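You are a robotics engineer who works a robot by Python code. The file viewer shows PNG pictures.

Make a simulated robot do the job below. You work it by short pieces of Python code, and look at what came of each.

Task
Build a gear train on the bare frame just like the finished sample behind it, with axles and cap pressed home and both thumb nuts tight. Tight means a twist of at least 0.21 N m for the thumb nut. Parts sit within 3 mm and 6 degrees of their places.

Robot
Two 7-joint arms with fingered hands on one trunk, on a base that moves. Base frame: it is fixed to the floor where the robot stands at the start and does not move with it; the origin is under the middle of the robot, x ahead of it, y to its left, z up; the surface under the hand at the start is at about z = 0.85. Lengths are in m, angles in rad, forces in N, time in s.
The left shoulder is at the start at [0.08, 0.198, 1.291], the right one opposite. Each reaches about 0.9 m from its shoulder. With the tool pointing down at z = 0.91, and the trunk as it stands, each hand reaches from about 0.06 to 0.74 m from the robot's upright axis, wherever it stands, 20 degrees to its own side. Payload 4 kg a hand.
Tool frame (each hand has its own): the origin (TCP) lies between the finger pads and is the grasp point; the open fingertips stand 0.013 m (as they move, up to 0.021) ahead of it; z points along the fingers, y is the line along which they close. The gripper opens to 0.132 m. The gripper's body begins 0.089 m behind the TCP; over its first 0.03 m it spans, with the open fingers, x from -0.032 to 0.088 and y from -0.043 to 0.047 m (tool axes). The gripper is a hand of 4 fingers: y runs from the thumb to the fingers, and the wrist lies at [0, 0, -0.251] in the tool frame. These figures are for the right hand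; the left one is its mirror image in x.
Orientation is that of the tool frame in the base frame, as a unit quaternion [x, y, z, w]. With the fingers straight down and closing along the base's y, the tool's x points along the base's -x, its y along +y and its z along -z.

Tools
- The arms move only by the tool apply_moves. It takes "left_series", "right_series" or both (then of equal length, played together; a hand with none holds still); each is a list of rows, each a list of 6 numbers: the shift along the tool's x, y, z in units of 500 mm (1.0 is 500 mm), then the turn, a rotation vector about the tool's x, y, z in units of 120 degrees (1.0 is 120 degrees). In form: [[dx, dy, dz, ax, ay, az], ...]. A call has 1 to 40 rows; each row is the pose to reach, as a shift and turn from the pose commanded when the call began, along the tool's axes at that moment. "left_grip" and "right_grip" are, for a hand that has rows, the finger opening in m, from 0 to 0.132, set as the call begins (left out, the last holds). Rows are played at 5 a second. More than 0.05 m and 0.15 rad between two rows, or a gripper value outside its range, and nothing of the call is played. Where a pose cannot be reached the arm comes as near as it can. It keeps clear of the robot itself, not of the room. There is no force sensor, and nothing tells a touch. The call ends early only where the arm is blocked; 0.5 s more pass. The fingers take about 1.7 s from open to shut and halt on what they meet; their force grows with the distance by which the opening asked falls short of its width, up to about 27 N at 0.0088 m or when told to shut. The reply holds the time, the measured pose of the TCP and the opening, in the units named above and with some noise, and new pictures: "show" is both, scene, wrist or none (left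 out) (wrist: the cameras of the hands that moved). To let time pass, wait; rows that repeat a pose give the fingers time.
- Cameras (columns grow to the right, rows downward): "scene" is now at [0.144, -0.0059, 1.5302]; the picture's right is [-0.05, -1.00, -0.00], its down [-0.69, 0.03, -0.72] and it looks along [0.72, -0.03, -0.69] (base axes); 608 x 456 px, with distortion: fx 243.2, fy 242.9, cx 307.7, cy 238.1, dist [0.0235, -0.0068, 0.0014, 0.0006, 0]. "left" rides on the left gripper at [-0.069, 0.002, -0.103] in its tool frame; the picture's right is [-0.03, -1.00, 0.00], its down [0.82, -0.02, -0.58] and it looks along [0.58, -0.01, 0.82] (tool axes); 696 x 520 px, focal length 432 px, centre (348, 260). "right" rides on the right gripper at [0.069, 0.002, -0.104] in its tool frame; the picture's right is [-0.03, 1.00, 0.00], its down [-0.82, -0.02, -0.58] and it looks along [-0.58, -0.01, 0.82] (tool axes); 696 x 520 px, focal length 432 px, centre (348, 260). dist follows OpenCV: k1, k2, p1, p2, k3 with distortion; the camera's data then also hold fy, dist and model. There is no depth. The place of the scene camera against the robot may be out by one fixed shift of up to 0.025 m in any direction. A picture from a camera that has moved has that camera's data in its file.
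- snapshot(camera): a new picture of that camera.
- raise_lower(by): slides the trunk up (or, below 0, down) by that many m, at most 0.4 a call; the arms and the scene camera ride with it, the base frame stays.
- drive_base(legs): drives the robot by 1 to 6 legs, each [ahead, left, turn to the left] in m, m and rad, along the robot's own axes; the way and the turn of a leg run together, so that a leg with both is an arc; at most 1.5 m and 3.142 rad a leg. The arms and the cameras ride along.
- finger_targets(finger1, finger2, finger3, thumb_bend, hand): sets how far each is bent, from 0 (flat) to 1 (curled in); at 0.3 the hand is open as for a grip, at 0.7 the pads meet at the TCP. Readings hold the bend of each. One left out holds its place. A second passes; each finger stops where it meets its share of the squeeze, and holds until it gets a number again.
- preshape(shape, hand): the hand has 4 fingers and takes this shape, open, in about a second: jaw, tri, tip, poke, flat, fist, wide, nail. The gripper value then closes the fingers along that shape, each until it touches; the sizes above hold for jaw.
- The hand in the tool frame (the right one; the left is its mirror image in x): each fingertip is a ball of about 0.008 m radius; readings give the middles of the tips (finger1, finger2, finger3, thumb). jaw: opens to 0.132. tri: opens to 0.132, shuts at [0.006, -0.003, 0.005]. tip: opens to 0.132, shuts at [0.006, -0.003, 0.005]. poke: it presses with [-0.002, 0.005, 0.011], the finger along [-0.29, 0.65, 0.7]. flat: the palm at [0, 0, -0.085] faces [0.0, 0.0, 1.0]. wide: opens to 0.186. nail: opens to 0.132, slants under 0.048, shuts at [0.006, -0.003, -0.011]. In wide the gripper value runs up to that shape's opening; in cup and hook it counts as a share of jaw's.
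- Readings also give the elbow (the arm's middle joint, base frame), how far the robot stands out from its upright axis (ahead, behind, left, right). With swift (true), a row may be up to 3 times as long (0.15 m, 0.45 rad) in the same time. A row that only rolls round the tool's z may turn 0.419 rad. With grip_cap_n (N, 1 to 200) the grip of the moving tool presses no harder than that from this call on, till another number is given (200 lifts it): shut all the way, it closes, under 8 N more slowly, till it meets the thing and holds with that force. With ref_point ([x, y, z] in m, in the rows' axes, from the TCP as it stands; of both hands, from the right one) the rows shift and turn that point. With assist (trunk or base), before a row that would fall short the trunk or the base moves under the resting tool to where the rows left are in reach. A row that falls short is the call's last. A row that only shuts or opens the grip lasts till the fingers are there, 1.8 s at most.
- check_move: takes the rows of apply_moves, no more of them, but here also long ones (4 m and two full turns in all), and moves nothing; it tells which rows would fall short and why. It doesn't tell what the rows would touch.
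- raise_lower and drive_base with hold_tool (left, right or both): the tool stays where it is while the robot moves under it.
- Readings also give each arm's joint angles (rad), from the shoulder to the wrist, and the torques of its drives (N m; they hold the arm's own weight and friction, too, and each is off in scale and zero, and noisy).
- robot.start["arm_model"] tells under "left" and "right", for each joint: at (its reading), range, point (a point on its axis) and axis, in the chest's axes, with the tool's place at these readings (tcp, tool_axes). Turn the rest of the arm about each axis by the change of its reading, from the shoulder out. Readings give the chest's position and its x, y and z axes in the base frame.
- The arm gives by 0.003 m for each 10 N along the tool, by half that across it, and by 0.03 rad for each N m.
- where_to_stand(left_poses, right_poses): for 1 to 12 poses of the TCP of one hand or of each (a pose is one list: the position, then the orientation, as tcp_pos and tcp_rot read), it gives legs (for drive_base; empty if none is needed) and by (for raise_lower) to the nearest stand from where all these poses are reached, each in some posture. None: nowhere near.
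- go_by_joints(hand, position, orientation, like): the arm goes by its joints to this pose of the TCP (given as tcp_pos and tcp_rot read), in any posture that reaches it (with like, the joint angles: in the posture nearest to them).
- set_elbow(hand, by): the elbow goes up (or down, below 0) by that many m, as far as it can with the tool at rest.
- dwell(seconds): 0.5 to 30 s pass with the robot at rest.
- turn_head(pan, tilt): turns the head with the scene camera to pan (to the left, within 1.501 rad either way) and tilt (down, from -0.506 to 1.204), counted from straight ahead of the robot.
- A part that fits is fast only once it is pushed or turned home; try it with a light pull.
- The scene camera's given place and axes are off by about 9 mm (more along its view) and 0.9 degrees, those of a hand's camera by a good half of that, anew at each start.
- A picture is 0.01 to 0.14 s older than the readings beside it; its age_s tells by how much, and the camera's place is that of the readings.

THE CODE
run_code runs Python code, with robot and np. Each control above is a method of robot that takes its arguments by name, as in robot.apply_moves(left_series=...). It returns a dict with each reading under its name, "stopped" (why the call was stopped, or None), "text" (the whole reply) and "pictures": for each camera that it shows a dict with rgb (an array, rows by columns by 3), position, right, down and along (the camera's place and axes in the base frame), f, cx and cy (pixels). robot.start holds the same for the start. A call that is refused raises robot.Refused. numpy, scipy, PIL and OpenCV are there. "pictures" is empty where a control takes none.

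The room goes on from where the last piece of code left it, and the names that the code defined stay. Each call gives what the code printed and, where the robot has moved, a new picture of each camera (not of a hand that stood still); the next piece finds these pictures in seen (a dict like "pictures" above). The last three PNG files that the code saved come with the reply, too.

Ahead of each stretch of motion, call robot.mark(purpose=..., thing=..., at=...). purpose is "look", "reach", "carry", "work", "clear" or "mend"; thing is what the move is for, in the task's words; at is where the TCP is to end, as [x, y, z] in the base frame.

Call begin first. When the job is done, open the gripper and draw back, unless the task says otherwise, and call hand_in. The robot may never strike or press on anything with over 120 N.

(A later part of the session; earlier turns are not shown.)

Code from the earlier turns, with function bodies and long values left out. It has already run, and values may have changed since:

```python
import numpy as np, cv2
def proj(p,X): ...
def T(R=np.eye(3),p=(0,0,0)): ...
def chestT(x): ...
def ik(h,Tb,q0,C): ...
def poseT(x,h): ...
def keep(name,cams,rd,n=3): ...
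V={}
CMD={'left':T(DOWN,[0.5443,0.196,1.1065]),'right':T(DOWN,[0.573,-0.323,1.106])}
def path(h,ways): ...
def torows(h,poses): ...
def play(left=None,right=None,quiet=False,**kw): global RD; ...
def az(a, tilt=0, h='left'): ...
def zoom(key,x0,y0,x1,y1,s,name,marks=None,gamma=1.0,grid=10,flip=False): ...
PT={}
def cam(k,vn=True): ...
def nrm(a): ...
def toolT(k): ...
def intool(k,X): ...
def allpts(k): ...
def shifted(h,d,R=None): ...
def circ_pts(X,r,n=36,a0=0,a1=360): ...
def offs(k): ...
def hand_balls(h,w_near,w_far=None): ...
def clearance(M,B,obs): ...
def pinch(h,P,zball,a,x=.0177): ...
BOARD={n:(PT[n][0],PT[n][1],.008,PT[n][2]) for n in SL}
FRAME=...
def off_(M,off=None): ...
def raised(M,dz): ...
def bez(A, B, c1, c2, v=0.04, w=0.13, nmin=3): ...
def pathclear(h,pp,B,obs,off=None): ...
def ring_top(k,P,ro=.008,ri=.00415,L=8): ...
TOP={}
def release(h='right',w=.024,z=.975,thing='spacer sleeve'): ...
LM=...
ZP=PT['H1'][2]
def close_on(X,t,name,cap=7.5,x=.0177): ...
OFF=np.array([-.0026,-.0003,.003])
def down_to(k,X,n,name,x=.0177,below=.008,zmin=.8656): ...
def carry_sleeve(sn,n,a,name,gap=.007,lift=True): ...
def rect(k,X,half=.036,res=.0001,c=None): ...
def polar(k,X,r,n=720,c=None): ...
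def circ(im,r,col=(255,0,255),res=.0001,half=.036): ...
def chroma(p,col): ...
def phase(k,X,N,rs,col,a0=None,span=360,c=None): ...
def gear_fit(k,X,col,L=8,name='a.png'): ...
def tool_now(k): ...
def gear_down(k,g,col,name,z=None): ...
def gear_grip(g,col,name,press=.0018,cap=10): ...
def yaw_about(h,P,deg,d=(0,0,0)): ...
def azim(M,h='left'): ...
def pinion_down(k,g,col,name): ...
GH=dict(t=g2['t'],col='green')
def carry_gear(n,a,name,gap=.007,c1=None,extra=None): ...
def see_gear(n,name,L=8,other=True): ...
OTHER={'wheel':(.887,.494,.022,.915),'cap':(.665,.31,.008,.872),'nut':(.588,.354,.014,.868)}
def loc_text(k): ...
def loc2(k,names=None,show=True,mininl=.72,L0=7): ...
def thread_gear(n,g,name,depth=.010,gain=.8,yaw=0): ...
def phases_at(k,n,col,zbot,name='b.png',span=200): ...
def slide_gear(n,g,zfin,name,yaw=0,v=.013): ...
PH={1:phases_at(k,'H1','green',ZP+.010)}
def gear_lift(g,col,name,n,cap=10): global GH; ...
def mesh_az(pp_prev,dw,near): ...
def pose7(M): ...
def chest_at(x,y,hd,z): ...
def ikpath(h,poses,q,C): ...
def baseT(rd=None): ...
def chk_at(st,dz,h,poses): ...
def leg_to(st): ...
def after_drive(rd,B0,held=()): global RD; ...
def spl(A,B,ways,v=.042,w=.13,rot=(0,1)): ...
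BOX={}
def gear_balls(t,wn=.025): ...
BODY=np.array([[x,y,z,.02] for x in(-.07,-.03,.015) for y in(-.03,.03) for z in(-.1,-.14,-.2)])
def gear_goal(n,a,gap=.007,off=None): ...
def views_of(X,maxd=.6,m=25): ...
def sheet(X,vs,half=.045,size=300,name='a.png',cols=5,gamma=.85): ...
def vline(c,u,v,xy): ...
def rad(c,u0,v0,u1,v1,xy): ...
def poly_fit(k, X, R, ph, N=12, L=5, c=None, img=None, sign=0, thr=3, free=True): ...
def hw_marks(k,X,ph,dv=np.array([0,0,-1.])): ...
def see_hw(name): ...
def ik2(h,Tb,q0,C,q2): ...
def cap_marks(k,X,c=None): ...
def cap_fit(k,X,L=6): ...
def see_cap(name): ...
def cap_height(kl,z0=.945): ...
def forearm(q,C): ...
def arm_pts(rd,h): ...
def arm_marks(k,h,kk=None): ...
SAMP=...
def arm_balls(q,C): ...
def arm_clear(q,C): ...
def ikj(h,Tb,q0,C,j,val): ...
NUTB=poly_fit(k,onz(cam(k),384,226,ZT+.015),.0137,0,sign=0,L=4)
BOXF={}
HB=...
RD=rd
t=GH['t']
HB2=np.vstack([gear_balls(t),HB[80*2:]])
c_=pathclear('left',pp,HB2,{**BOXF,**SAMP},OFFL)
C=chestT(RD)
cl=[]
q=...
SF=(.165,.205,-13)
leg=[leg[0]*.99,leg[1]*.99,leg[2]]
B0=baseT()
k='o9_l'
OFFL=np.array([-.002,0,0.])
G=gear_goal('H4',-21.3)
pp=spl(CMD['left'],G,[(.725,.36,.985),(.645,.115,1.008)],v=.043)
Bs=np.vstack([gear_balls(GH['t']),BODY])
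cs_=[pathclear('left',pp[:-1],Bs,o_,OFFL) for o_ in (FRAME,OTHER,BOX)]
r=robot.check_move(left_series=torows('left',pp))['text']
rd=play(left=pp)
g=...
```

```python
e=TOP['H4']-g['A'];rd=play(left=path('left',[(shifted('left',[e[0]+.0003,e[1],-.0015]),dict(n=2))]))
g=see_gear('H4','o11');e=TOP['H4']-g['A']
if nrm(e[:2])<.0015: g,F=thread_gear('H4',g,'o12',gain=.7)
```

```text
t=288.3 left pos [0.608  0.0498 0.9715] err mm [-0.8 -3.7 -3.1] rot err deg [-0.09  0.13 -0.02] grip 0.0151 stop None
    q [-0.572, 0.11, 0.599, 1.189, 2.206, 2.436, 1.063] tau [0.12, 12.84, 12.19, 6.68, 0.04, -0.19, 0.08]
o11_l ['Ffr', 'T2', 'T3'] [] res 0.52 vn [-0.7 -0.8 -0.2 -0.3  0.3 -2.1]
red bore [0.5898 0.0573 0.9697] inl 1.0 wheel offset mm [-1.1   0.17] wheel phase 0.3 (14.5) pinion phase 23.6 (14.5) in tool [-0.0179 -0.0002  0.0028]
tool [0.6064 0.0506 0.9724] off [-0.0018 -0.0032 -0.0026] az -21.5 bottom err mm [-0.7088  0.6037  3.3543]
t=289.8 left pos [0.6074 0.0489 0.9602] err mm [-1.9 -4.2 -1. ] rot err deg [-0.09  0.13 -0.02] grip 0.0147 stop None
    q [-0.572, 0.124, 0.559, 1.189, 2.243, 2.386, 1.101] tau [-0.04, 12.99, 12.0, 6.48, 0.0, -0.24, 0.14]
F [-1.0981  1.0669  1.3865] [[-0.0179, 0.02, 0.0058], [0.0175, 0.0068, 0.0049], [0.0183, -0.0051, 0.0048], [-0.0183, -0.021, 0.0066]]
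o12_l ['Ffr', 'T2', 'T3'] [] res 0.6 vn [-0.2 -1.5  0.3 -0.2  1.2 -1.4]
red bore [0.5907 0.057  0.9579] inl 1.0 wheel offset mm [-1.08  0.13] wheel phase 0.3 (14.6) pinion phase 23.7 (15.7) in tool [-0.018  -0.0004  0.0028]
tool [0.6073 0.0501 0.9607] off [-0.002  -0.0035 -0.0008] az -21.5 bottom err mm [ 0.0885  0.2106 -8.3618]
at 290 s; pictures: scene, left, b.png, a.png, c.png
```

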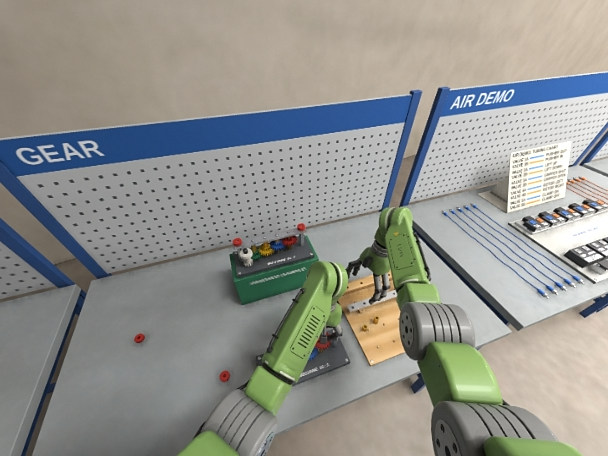

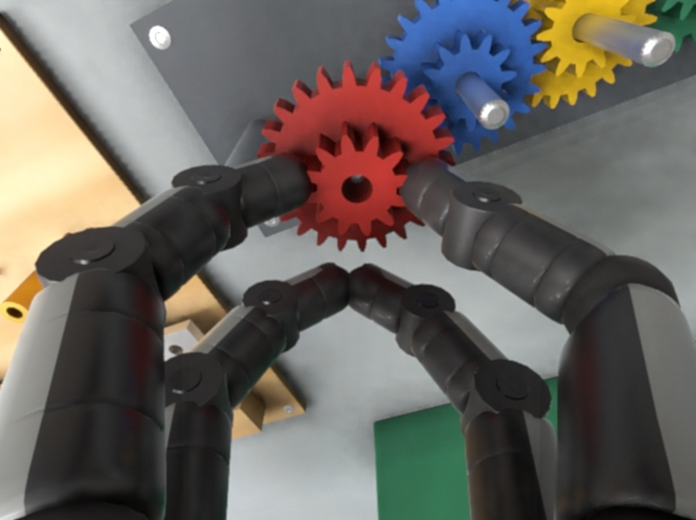

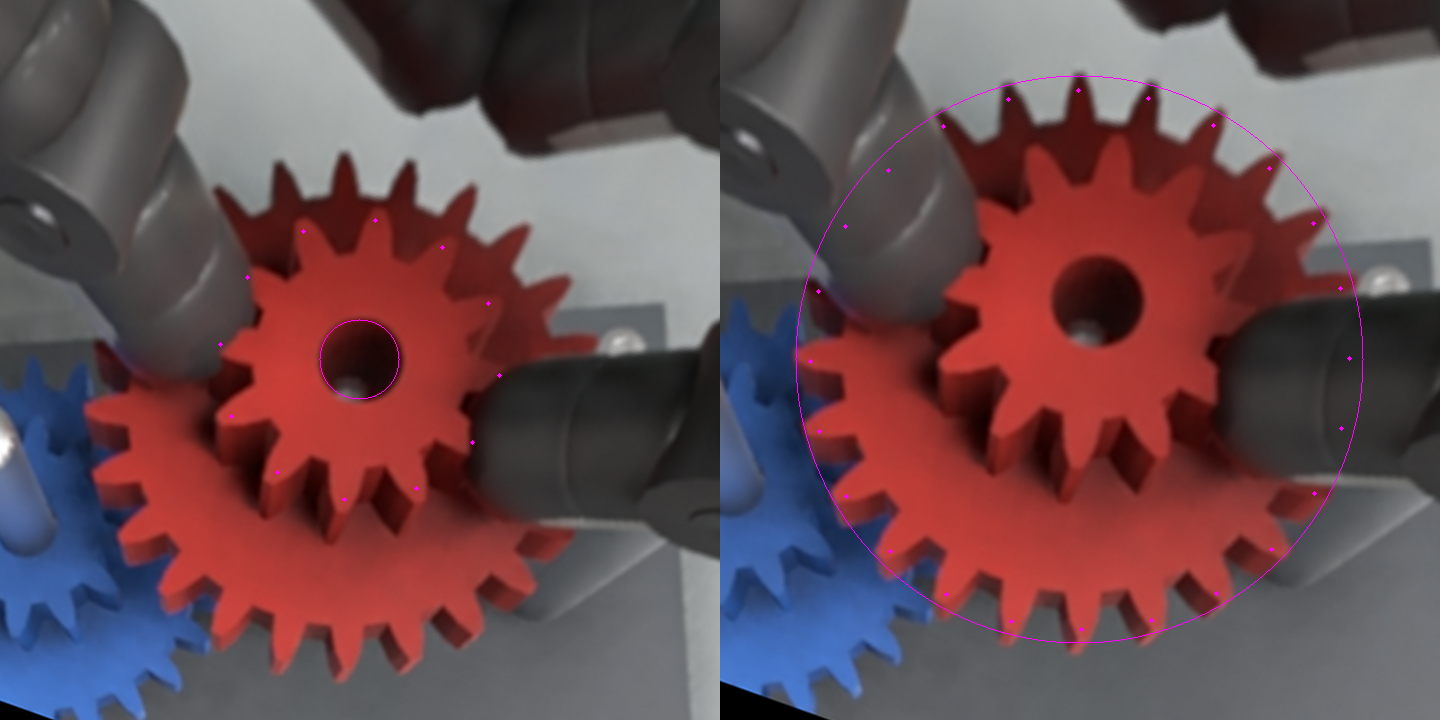

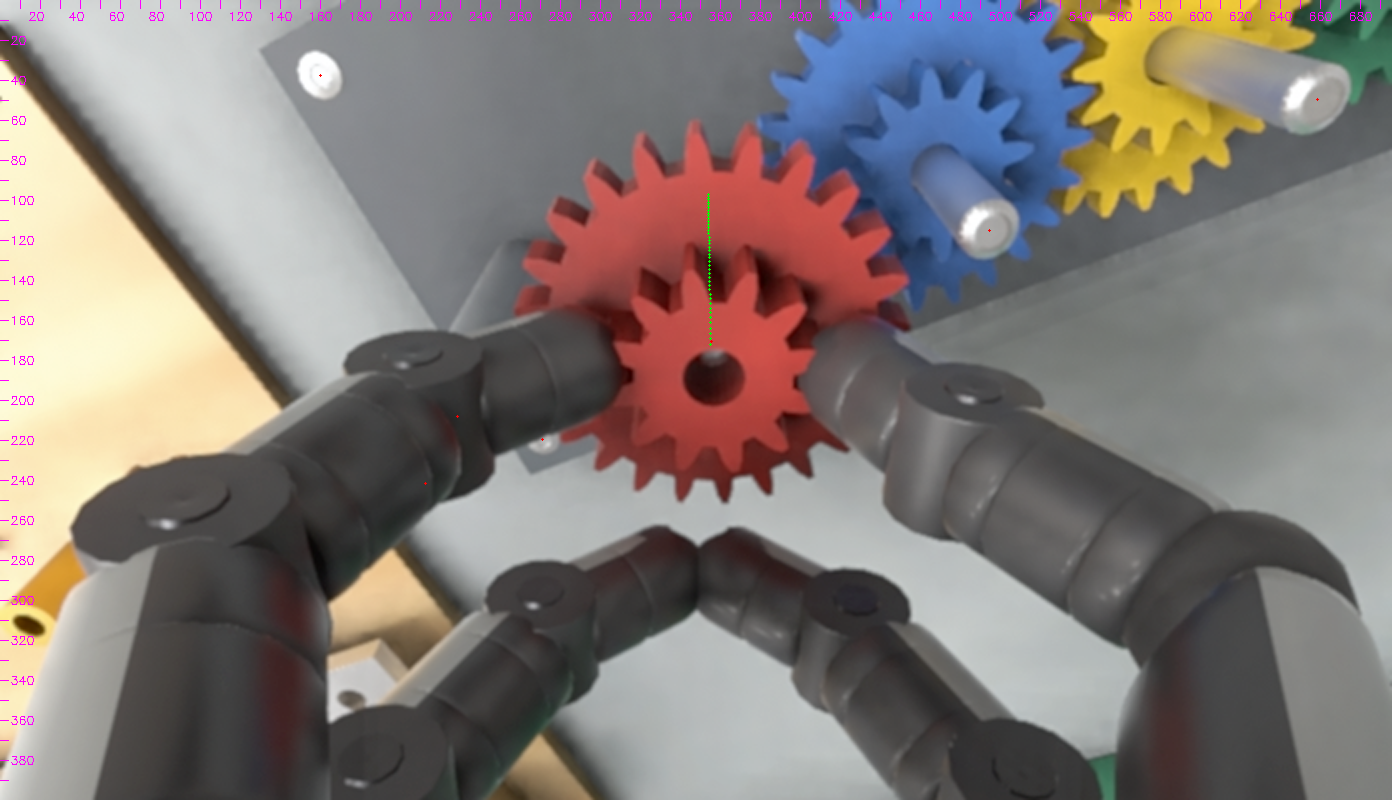

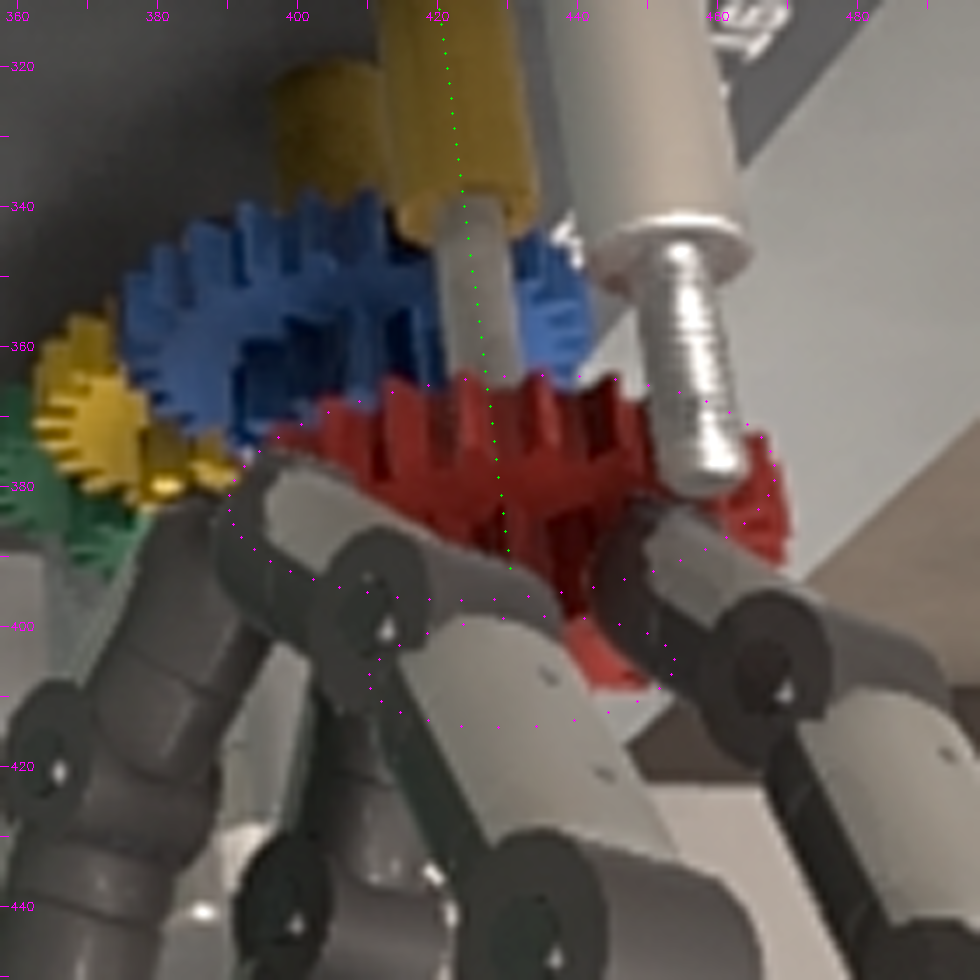

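```python
g,F=slide_gear('H4',g,ZP+.0404,'o13',v=.008)
k='o13_l';zoom(k,130,0,630,400,3,'a.png',gamma=.8);zoom('o13_r',350,280,500,440,6,'c.png',gamma=.8)
obs={k_:v for k_,v in FRAME.items() if k_ not in('s1','s2','s3','s4','H4','g3')}
M=toolT(k)
for w in(.028,.031,.034): print(w,[clearance(raised(M,dz),hand_balls('left',w),obs) for dz in (0,.01,.02,.03)])
```

```text
t=291.2 left pos [0.6077 0.0511 0.9286] err mm [-1.5 -1.8 -0.3] rot err deg [-0.02 -0.11 -0.02] grip 0.0149 stop None
    q [-0.574, 0.145, 0.464, 1.187, 2.334, 2.246, 1.197] tau [0.72, 12.31, 11.85, 5.72, -0.05, -0.15, -0.03]
F [ 0.5004 -1.8607 -0.0431] [[-0.0179, 0.02, 0.0058], [0.0175, 0.0068, 0.0049], [0.0183, -0.0051, 0.0048], [-0.0172, -0.0202, 0.0055]]
o13_l ['Ffr', 'Fbr', 'T3', 'TR'] [] res 0.43 vn [-0.8 -1.   0.1  1.5 -0.9  0.3]
bottom [0.5901 0.0569 0.9069] xy err [-0.4023  0.1897] az -21.4
red wheel phase 0.2 (15.1) pinion phase 23.6 (11.7)
0.028 [(0.0018, 'PR'), (0.0025, 'PRst'), (0.0043, 'PRst'), (0.0085, 'PRst')]
0.031 [(0.0013, 'PR'), (0.0023, 'PRst'), (0.0039, 'PRst'), (0.0079, 'PRst')]
0.034 [(0.0008, 'PR'), (0.0023, 'PRst'), (0.0035, 'PRst'), (0.0072, 'PRst')]
at 291 s; pictures: scene, left, b.png, a.png, c.png
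```

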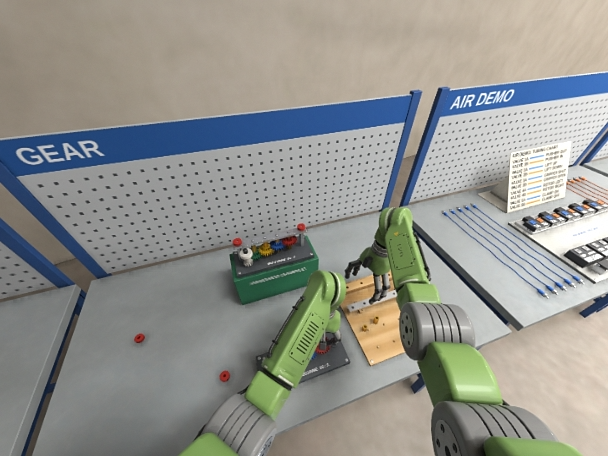

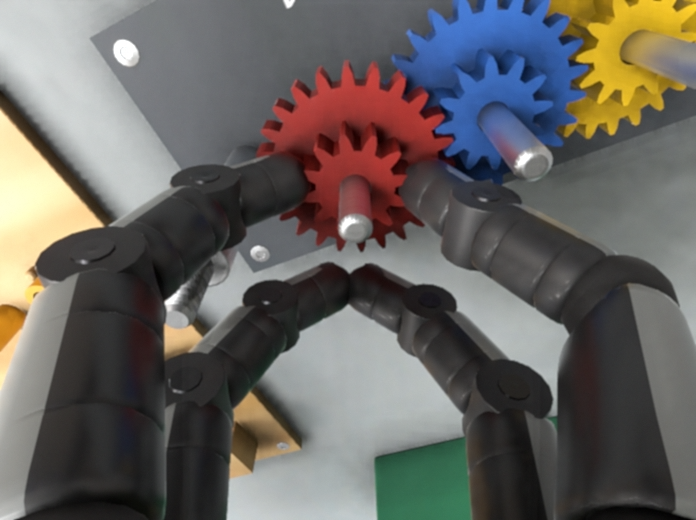

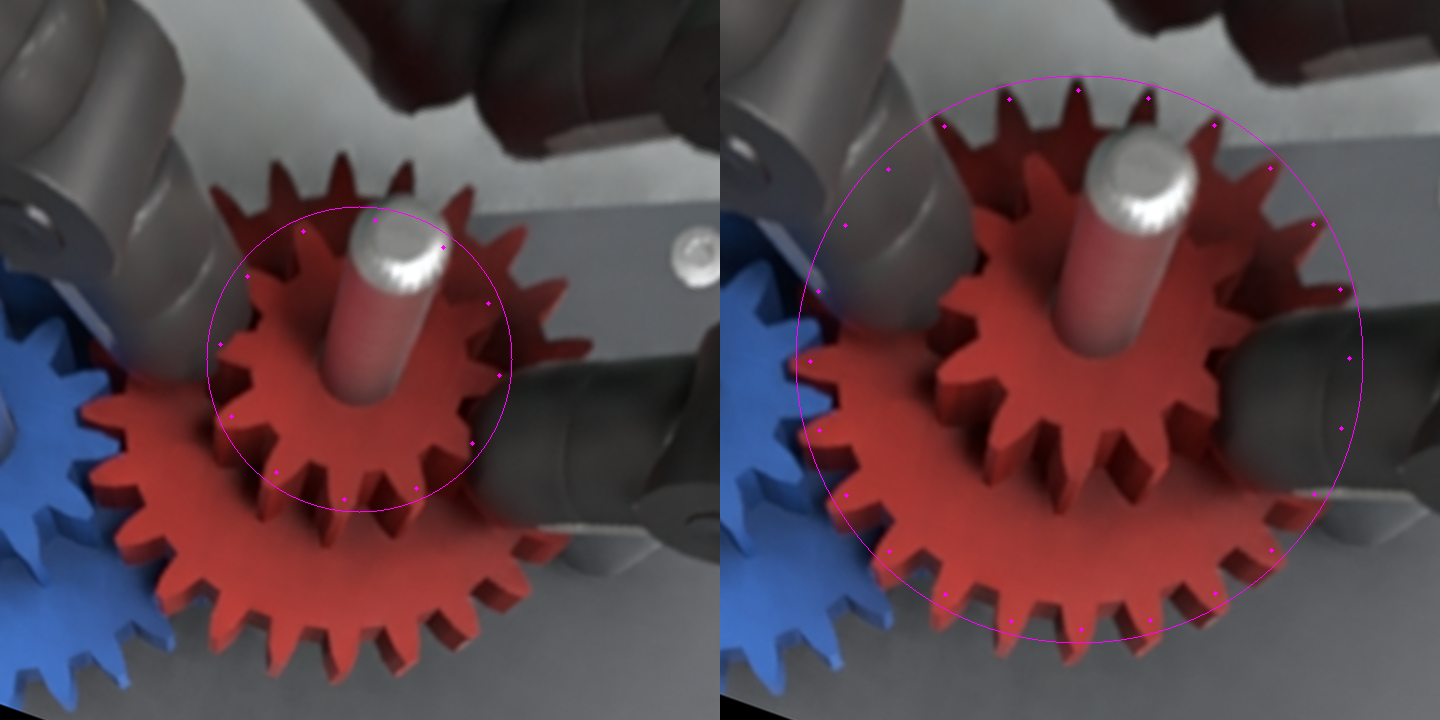

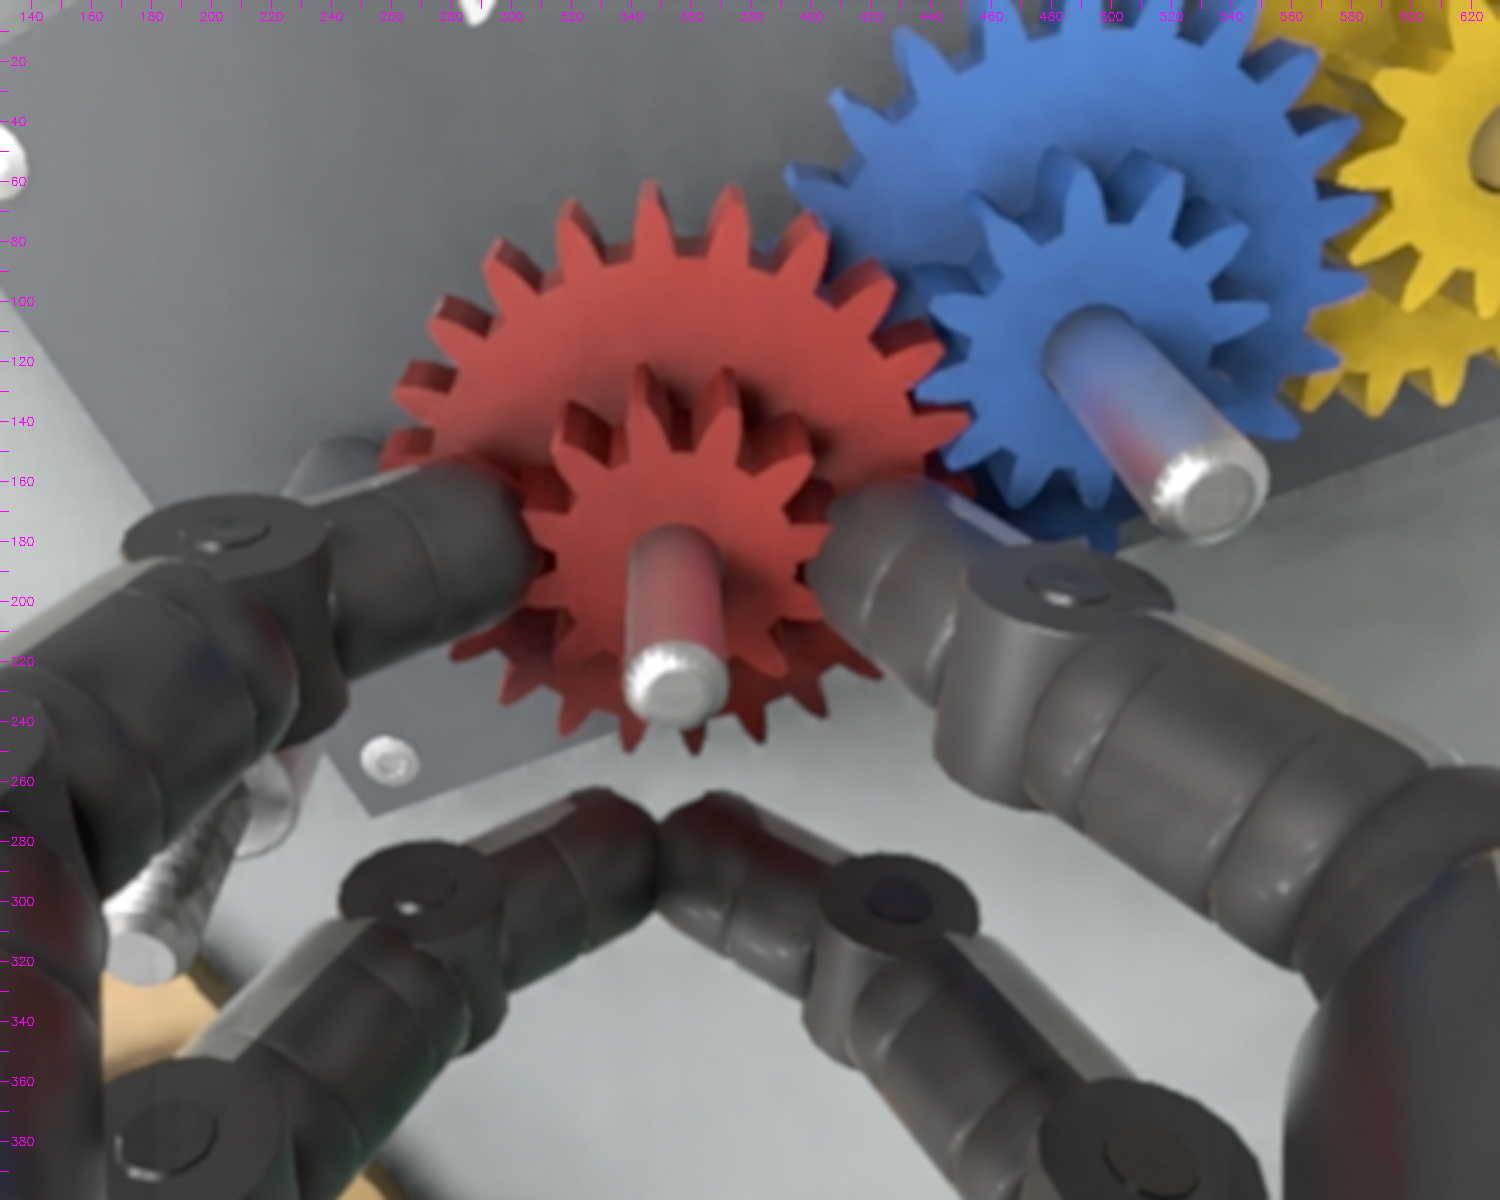

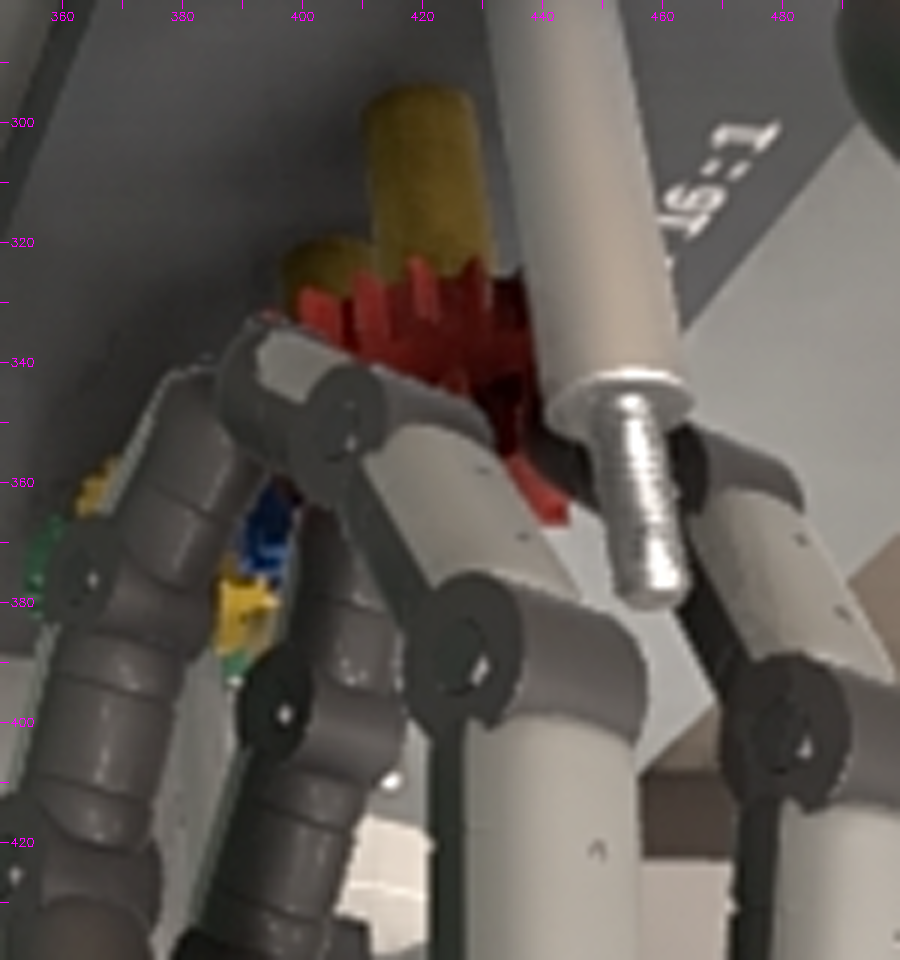

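```python
release('left',w=.031,z=.985,thing='red gear')
FRAME['g4']=(TOP['H4'][0],TOP['H4'][1],.029,ZP+.048);FRAME['p4']=(TOP['H4'][0],TOP['H4'][1],.0155,ZP+.059)
keep('p10',['left','right'],RD);k='p10_l';loc2(k,mininl=.7);PH[4]=phases_at(k,'H4','red',ZP+.040)
kr='p10_r';loc2(kr,mininl=.6);cr=cam(kr)
zoom(kr,350,280,500,470,6,'c.png',marks=[(proj(cr,circ_pts(np.r_[TOP['H%d'%i][:2],ZP+.008+.01*i],.029,48)),(255,0,255)) for i in(3,4)]+[(proj(cr,circ_pts(np.r_[TOP['H%d'%i][:2],ZP+.019+.01*i],.0155,24)),(0,255,255)) for i in(3,4)],gamma=.8)
for kk in('i5_l','a1_l'): M=poseT(V[kk]['rd'],'left');print(kk,M[:3,3],azim(M),np.degrees(np.arccos(-M[2,2])),V[kk]['rd']['left_grip_width'])
def windows(h,P,zb,obs,angs,ws=((.015,0),(.024,.024)),x=.0177):
    out=[]
    for a in angs:
        M=pinch(h,P,zb,a,x);c_=[clearance(M,hand_balls(h,w,wf),obs) for w,wf in ws];out.append((a,*[round(q[0]*1000,1) for q in c_],c_[-1][1]))
    return out
obs=dict(FRAME)
for n,zb in(('H1',.9272),('H2',.9272),('H3',.9272),('H4',.9340)):
    o_={k_:v for k_,v in obs.items() if k_!=n and k_[0] not in 'gp' or k_ in('PIN',)};print(n,[w for w in windows('right',TOP[n],zb,o_,range(-60,125,5)) if w[2]>0])
    obs['u'+n]=(*TOP[n][:2],.008,.9352)
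for sn,zb in(('Sd',.8907),('Sg',.8804),('Sh',.8703),('Sc',.8665)):
    o_={k_:v for k_,v in BOARD.items() if k_!=sn};print(sn,[w[:3:2] for w in windows('right',PT[sn],zb,o_,range(-180,185,15),ws=((.015,0),(.03,.03))) if w[2]>0])
```

```text
p10_l ['Ffr', 'T2', 'T3', 'T4'] [] res 0.39 vn [-1.1 -1.6 -0.2  0.2 -0.7 -2.3]
red wheel phase 14.7 (21.7) pinion phase 22.1 (15.0)
p10_r ['Ffr', 'Fbl', 'Fbr'] ['X_c'] res 0.38 vn [0.5 0.2 0.1 0.4 0.2 0.5]
i5_l [0.645  0.3584 0.9854] -103.01486309129085 15.217972943340598 0.1322
a1_l [0.6453 0.3581 0.9826] -103.11679849569923 15.138342681305211 0.1322
H1 [(-25, 6.1, 2.6, 'H2'), (-20, 4.6, 3.8, 'H2'), (-15, 2.1, 0.7, 'H2')]
H2 [(-25, 5.8, 2.6, 'H3'), (-20, 3.6, 1.9, 'uH1'), (25, 2.6, 1.4, 'H3'), (30, 5.2, 2.7, 'uH1'), (90, -8.5, 2.0, 'uH1'), (95, -7.5, 3.3, 'uH1')]
H3 [(-25, 5.8, 2.7, 'H4'), (-20, 3.6, 2.0, 'uH2'), (25, 2.7, 1.5, 'uH2'), (30, 5.3, 2.9, 'uH2'), (90, -8.7, 1.8, 'uH2'), (95, -7.4, 3.5, 'uH2')]
H4 [(-25, 5.8, 0.2, 'PRst'), (-20, 5.4, 4.0, 'H3'), (-15, 3.3, 1.4, 'H3'), (20, 3.0, 1.0, 'H3'), (25, 5.1, 3.6, 'H3'), (30, 7.4, 5.2, 'H3'), (35, 6.4, 1.9, 'H3'), (90, -8.7, 1.8, 'uH3'), (95, -7.4, 3.5, 'uH3')]
Sd [(-180, 34.4), (-165, 35.1), (-150, 30.8), (-135, 23.9), (-120, 21.1), (-105, 23.1), (-90, 29.3), (-75, 25.6), (-60, 21.4), (-45, 22.0), (-30, 20.6), (-15, 22.8), (0, 29.2), (15, 24.8), (30, 20.8), (45, 21.6), (60, 26.9), (75, 35.0), (90, 33.7), (105, 34.3), (120, 36.9), (135, 40.7), (150, 39.2), (165, 35.9), (180, 34.4)]
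Sg [(-180, 10.0), (-165, 7.9), (-150, 9.3), (-135, 12.5), (-120, 15.7), (-105, 10.7), (-90, 9.0), (-75, 11.2), (-60, 7.4), (-45, 4.6), (-30, 4.0), (-15, 5.5), (0, 5.4), (15, 7.1), (30, 4.4), (45, 3.9), (105, 8.9), (120, 0.8), (165, 5.0), (180, 10.0)]
Sh [(-75, 7.6), (-60, 0.9), (0, 0.1), (45, 7.2), (60, 8.1), (75, 12.5), (90, 11.2), (105, 7.1), (120, 3.1)]
Sc [(-180, 6.2), (-135, 5.2), (165, 8.4), (180, 6.2)]
at 293 s; pictures: scene, left, b.png, c.png
```

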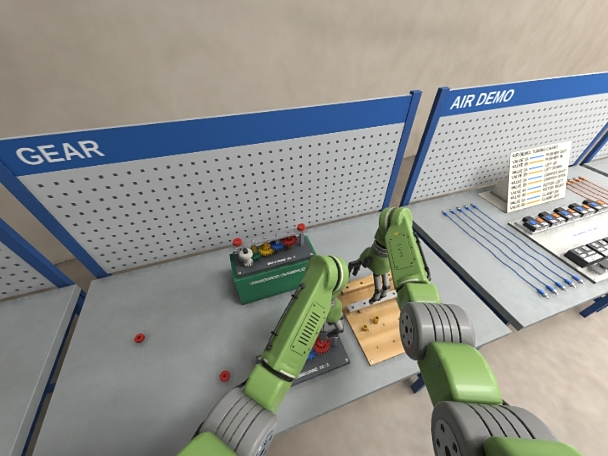

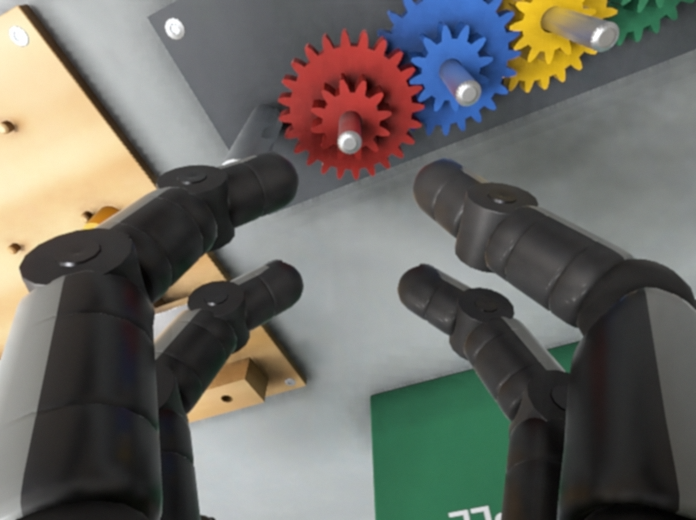

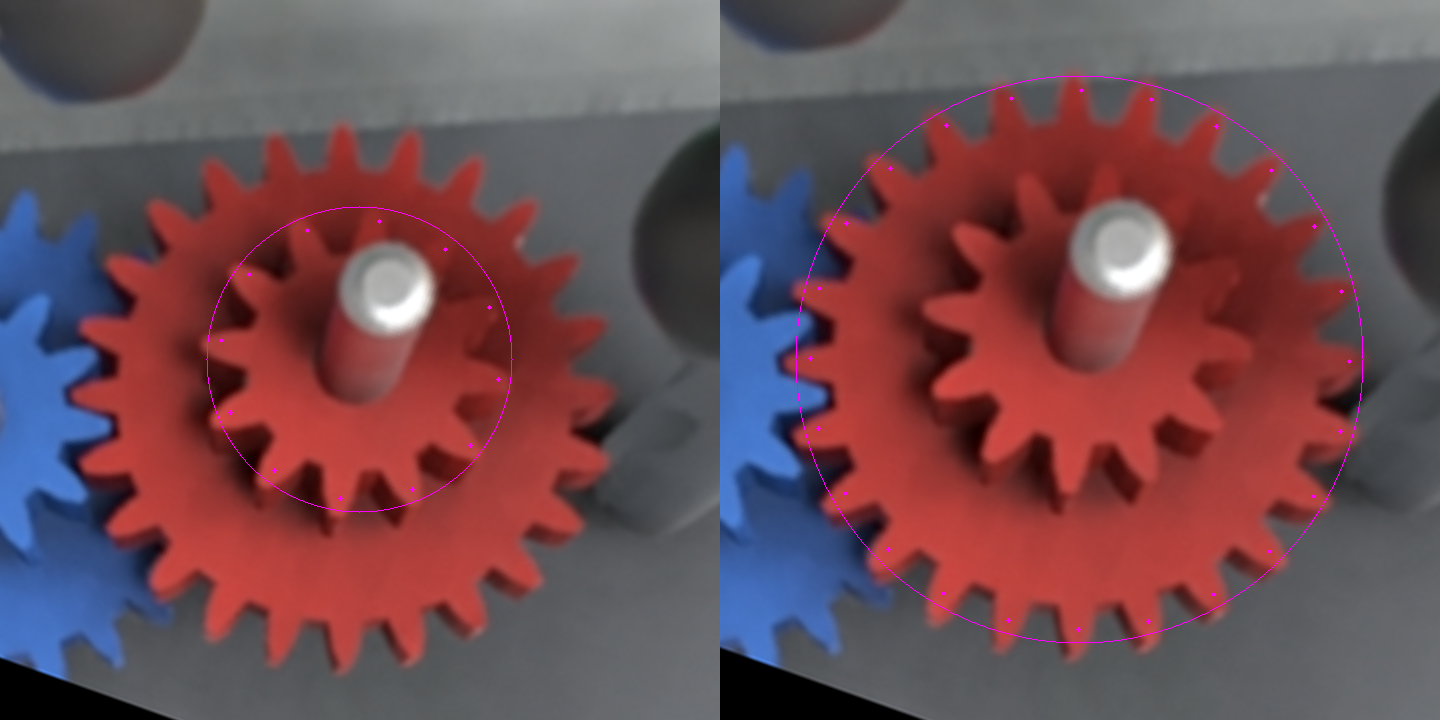

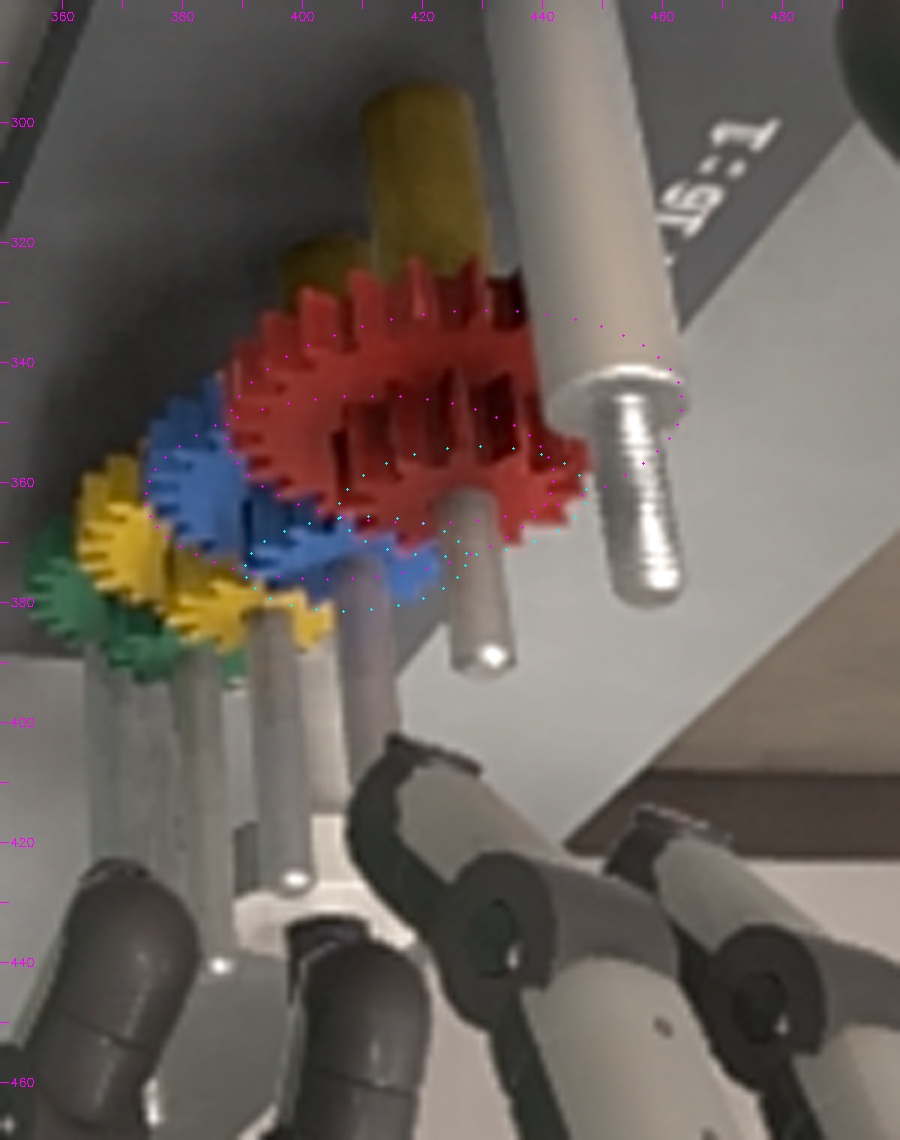

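```python
obs=dict(FRAME)
for n,zb,angs in(('H4',.9340,range(148,172,2)),('H3',.9272,range(20,40,2)),('H2',.9272,list(range(-30,-14,2))+list(range(22,38,2))),('H1',.9272,range(-30,-14,1))):
    o_={k_:v for k_,v in obs.items() if k_!=n and k_ not in('g'+n[1],'p'+n[1],'s'+n[1])};print(n,[w for w in windows('right',TOP[n],zb,o_,angs) if w[2]>0])
    obs['u'+n]=(*TOP[n][:2],.008,.9352)
OFFL=np.array([-.002,-.002,-.001])
GL=T(az(-112,15),[.68,.365,.978]);pl=spl(CMD['left'],GL,[(.675,.19,1.0)],v=.04)
Bs=np.vstack([hand_balls('left',.10),BODY]);print([pathclear('left',pl,Bs,o_,OFFL) for o_ in (FRAME,OTHER,BOX)])
P=PT['Sc'];G=off_(pinch('right',P,.8665,168));Hh=raised(G,.03);d=Hh[:3,3]-CMD['right'][:3,3]
pr=bez(CMD['right'],Hh,[d[0]*.5,d[1]*.6,.0],[0,0,.06],v=.03)
print(pathclear('right',pr,hand_balls('right',.10),{**FRAME,**BOARD}),pathclear('right',pr,hand_balls('right',.03),{**FRAME,**BOARD}),len(pl),len(pr))
n_=max(len(pl),len(pr));r=robot.check_move(left_series=torows('left',pl+[pl[-1]]*(n_-len(pl))),right_series=torows('right',pr+[pr[-1]]*(n_-len(pr))))['text'];print(r)
```

```text
H4 [(150, 5.3, 0.8, 'H3'), (152, 6.6, 2.1, 'H3'), (154, 7.9, 3.4, 'H3'), (156, 7.7, 4.7, 'H3'), (158, 6.8, 5.6, 'H3'), (160, 5.9, 4.5, 'H3'), (162, 5.0, 3.4, 'H3'), (164, 4.1, 2.4, 'H3'), (166, 3.3, 1.4, 'H3'), (168, 2.6, 0.4, 'H3')]
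H3 [(26, 2.9, 0.2, 'p4'), (28, 3.3, 0.6, 'p4'), (30, 3.6, 1.1, 'p4'), (32, 4.0, 1.6, 'p4'), (34, 4.4, 1.6, 'H2'), (36, 3.5, 0.4, 'H2')]
H2 [(-26, 5.3, 0.7, 'uH3'), (-24, 5.7, 2.0, 'uH3'), (-22, 4.6, 3.3, 'uH3'), (-20, 3.6, 2.5, 'uH3'), (-18, 2.6, 1.4, 'H1'), (-16, 1.6, 0.2, 'H1'), (24, 2.1, 0.6, 'uH3'), (26, 3.1, 1.4, 'uH3'), (28, 4.1, 2.2, 'uH3'), (30, 4.9, 3.1, 'uH3'), (32, 5.6, 2.7, 'H1'), (34, 4.8, 1.5, 'H1'), (36, 3.4, 0.3, 'H1')]
H1 [(-27, 4.7, 0.2, 'uH2'), (-26, 5.4, 0.9, 'uH2'), (-25, 6.1, 1.5, 'uH2'), (-24, 5.9, 2.1, 'uH2'), (-23, 5.5, 2.8, 'uH2'), (-22, 5.1, 3.3, 'uH2'), (-21, 4.7, 2.9, 'uH2'), (-20, 4.4, 2.4, 'uH2'), (-19, 4.1, 2.0, 'uH2'), (-18, 3.6, 1.6, 'uH2'), (-17, 3.1, 1.2, 'uH2'), (-16, 2.6, 0.8, 'uH2'), (-15, 2.1, 0.4, 'uH2')]
[(0.0182, 'PRst', 0), (0.0989, 'nut', 12), (0.06509999999999999, 'box0_13', 9)]
(0.0209, 'br20', 9) (0.024, 'Sc', 9) 14 10
every row is in reach
left fingertips at the last pose, as now bent (base frame): [[0.663, 0.386, 0.968], [0.651, 0.353, 0.977], [0.694, 0.336, 0.977], [0.708, 0.368, 0.968]]
right fingertips at the last pose, as now bent (base frame): [[0.646, -0.363, 0.897], [0.611, -0.356, 0.898], [0.635, -0.243, 0.896], [0.67, -0.251, 0.897]]
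at 293 s; pictures: scene
```

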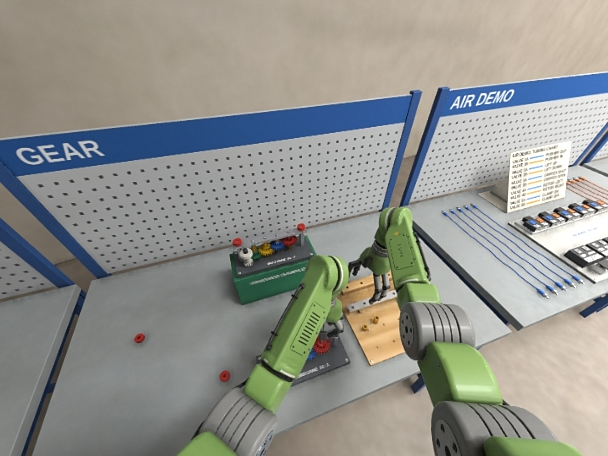

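```python
robot.mark(purpose='reach',thing='spacer sleeve',at=list(G[:3,3]))
rd=play(left=pl,right=pr,left_grip=.11,right_grip=.03)
keep('q1',['right','left'],RD);k='q1_r';X,mk,inl=ring_top(k,P);t=intool(k,X);print('at',X,inl,'in tool',t,'off',offs(k))
zoom(k,100,0,600,340,3,'a.png',marks=allpts(k)+mk,gamma=.9)
loc2('q1_l',mininl=.6);print(offs('q1_l'));zoom('q1_l',180,130,520,450,3,'b.png',marks=[(proj(cam('q1_l'),[PT[m] for m in LM]),(255,0,0))],gamma=.8)
```

```text
t=297.2 left pos [0.6791 0.3623 0.9775] err mm [-0.9 -2.7 -0.5] rot err deg [ 0.09 -0.   -0.37] grip 0.1087 stop None
    q [0.335, -0.236, 1.072, 0.974, 2.412, 2.491, -1.398] tau [-0.5, 10.1, 13.02, 6.54, 0.29, 0.02, 0.07]
t=297.2 right pos [ 0.6407 -0.3048  0.9029] err mm [-1.7 -3.1  4.4] rot err deg [-0.1   0.13 -0.4 ] grip 0.0291 stop None
    q [0.365, 0.431, 0.564, 0.487, 2.583, 1.785, -2.506] tau [0.39, 15.58, 12.15, 4.7, -0.09, -0.08, -0.19]
at [ 0.6591 -0.3055  0.8683] [np.float64(1.0), np.float64(1.0)] in tool [ 0.0174 -0.0018  0.0336] off [-0.0011 -0.0023  0.0038]
q1_l ['Ffl', 'Fbl', 'T1', 'TL'] [] res 1.45 vn [ 0.1 -0.9 -0.3  1.4  0.4  0.2]
[-0.0006 -0.0028 -0.0008]
at 297 s; pictures: scene, right, left, a.png, b.png
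```

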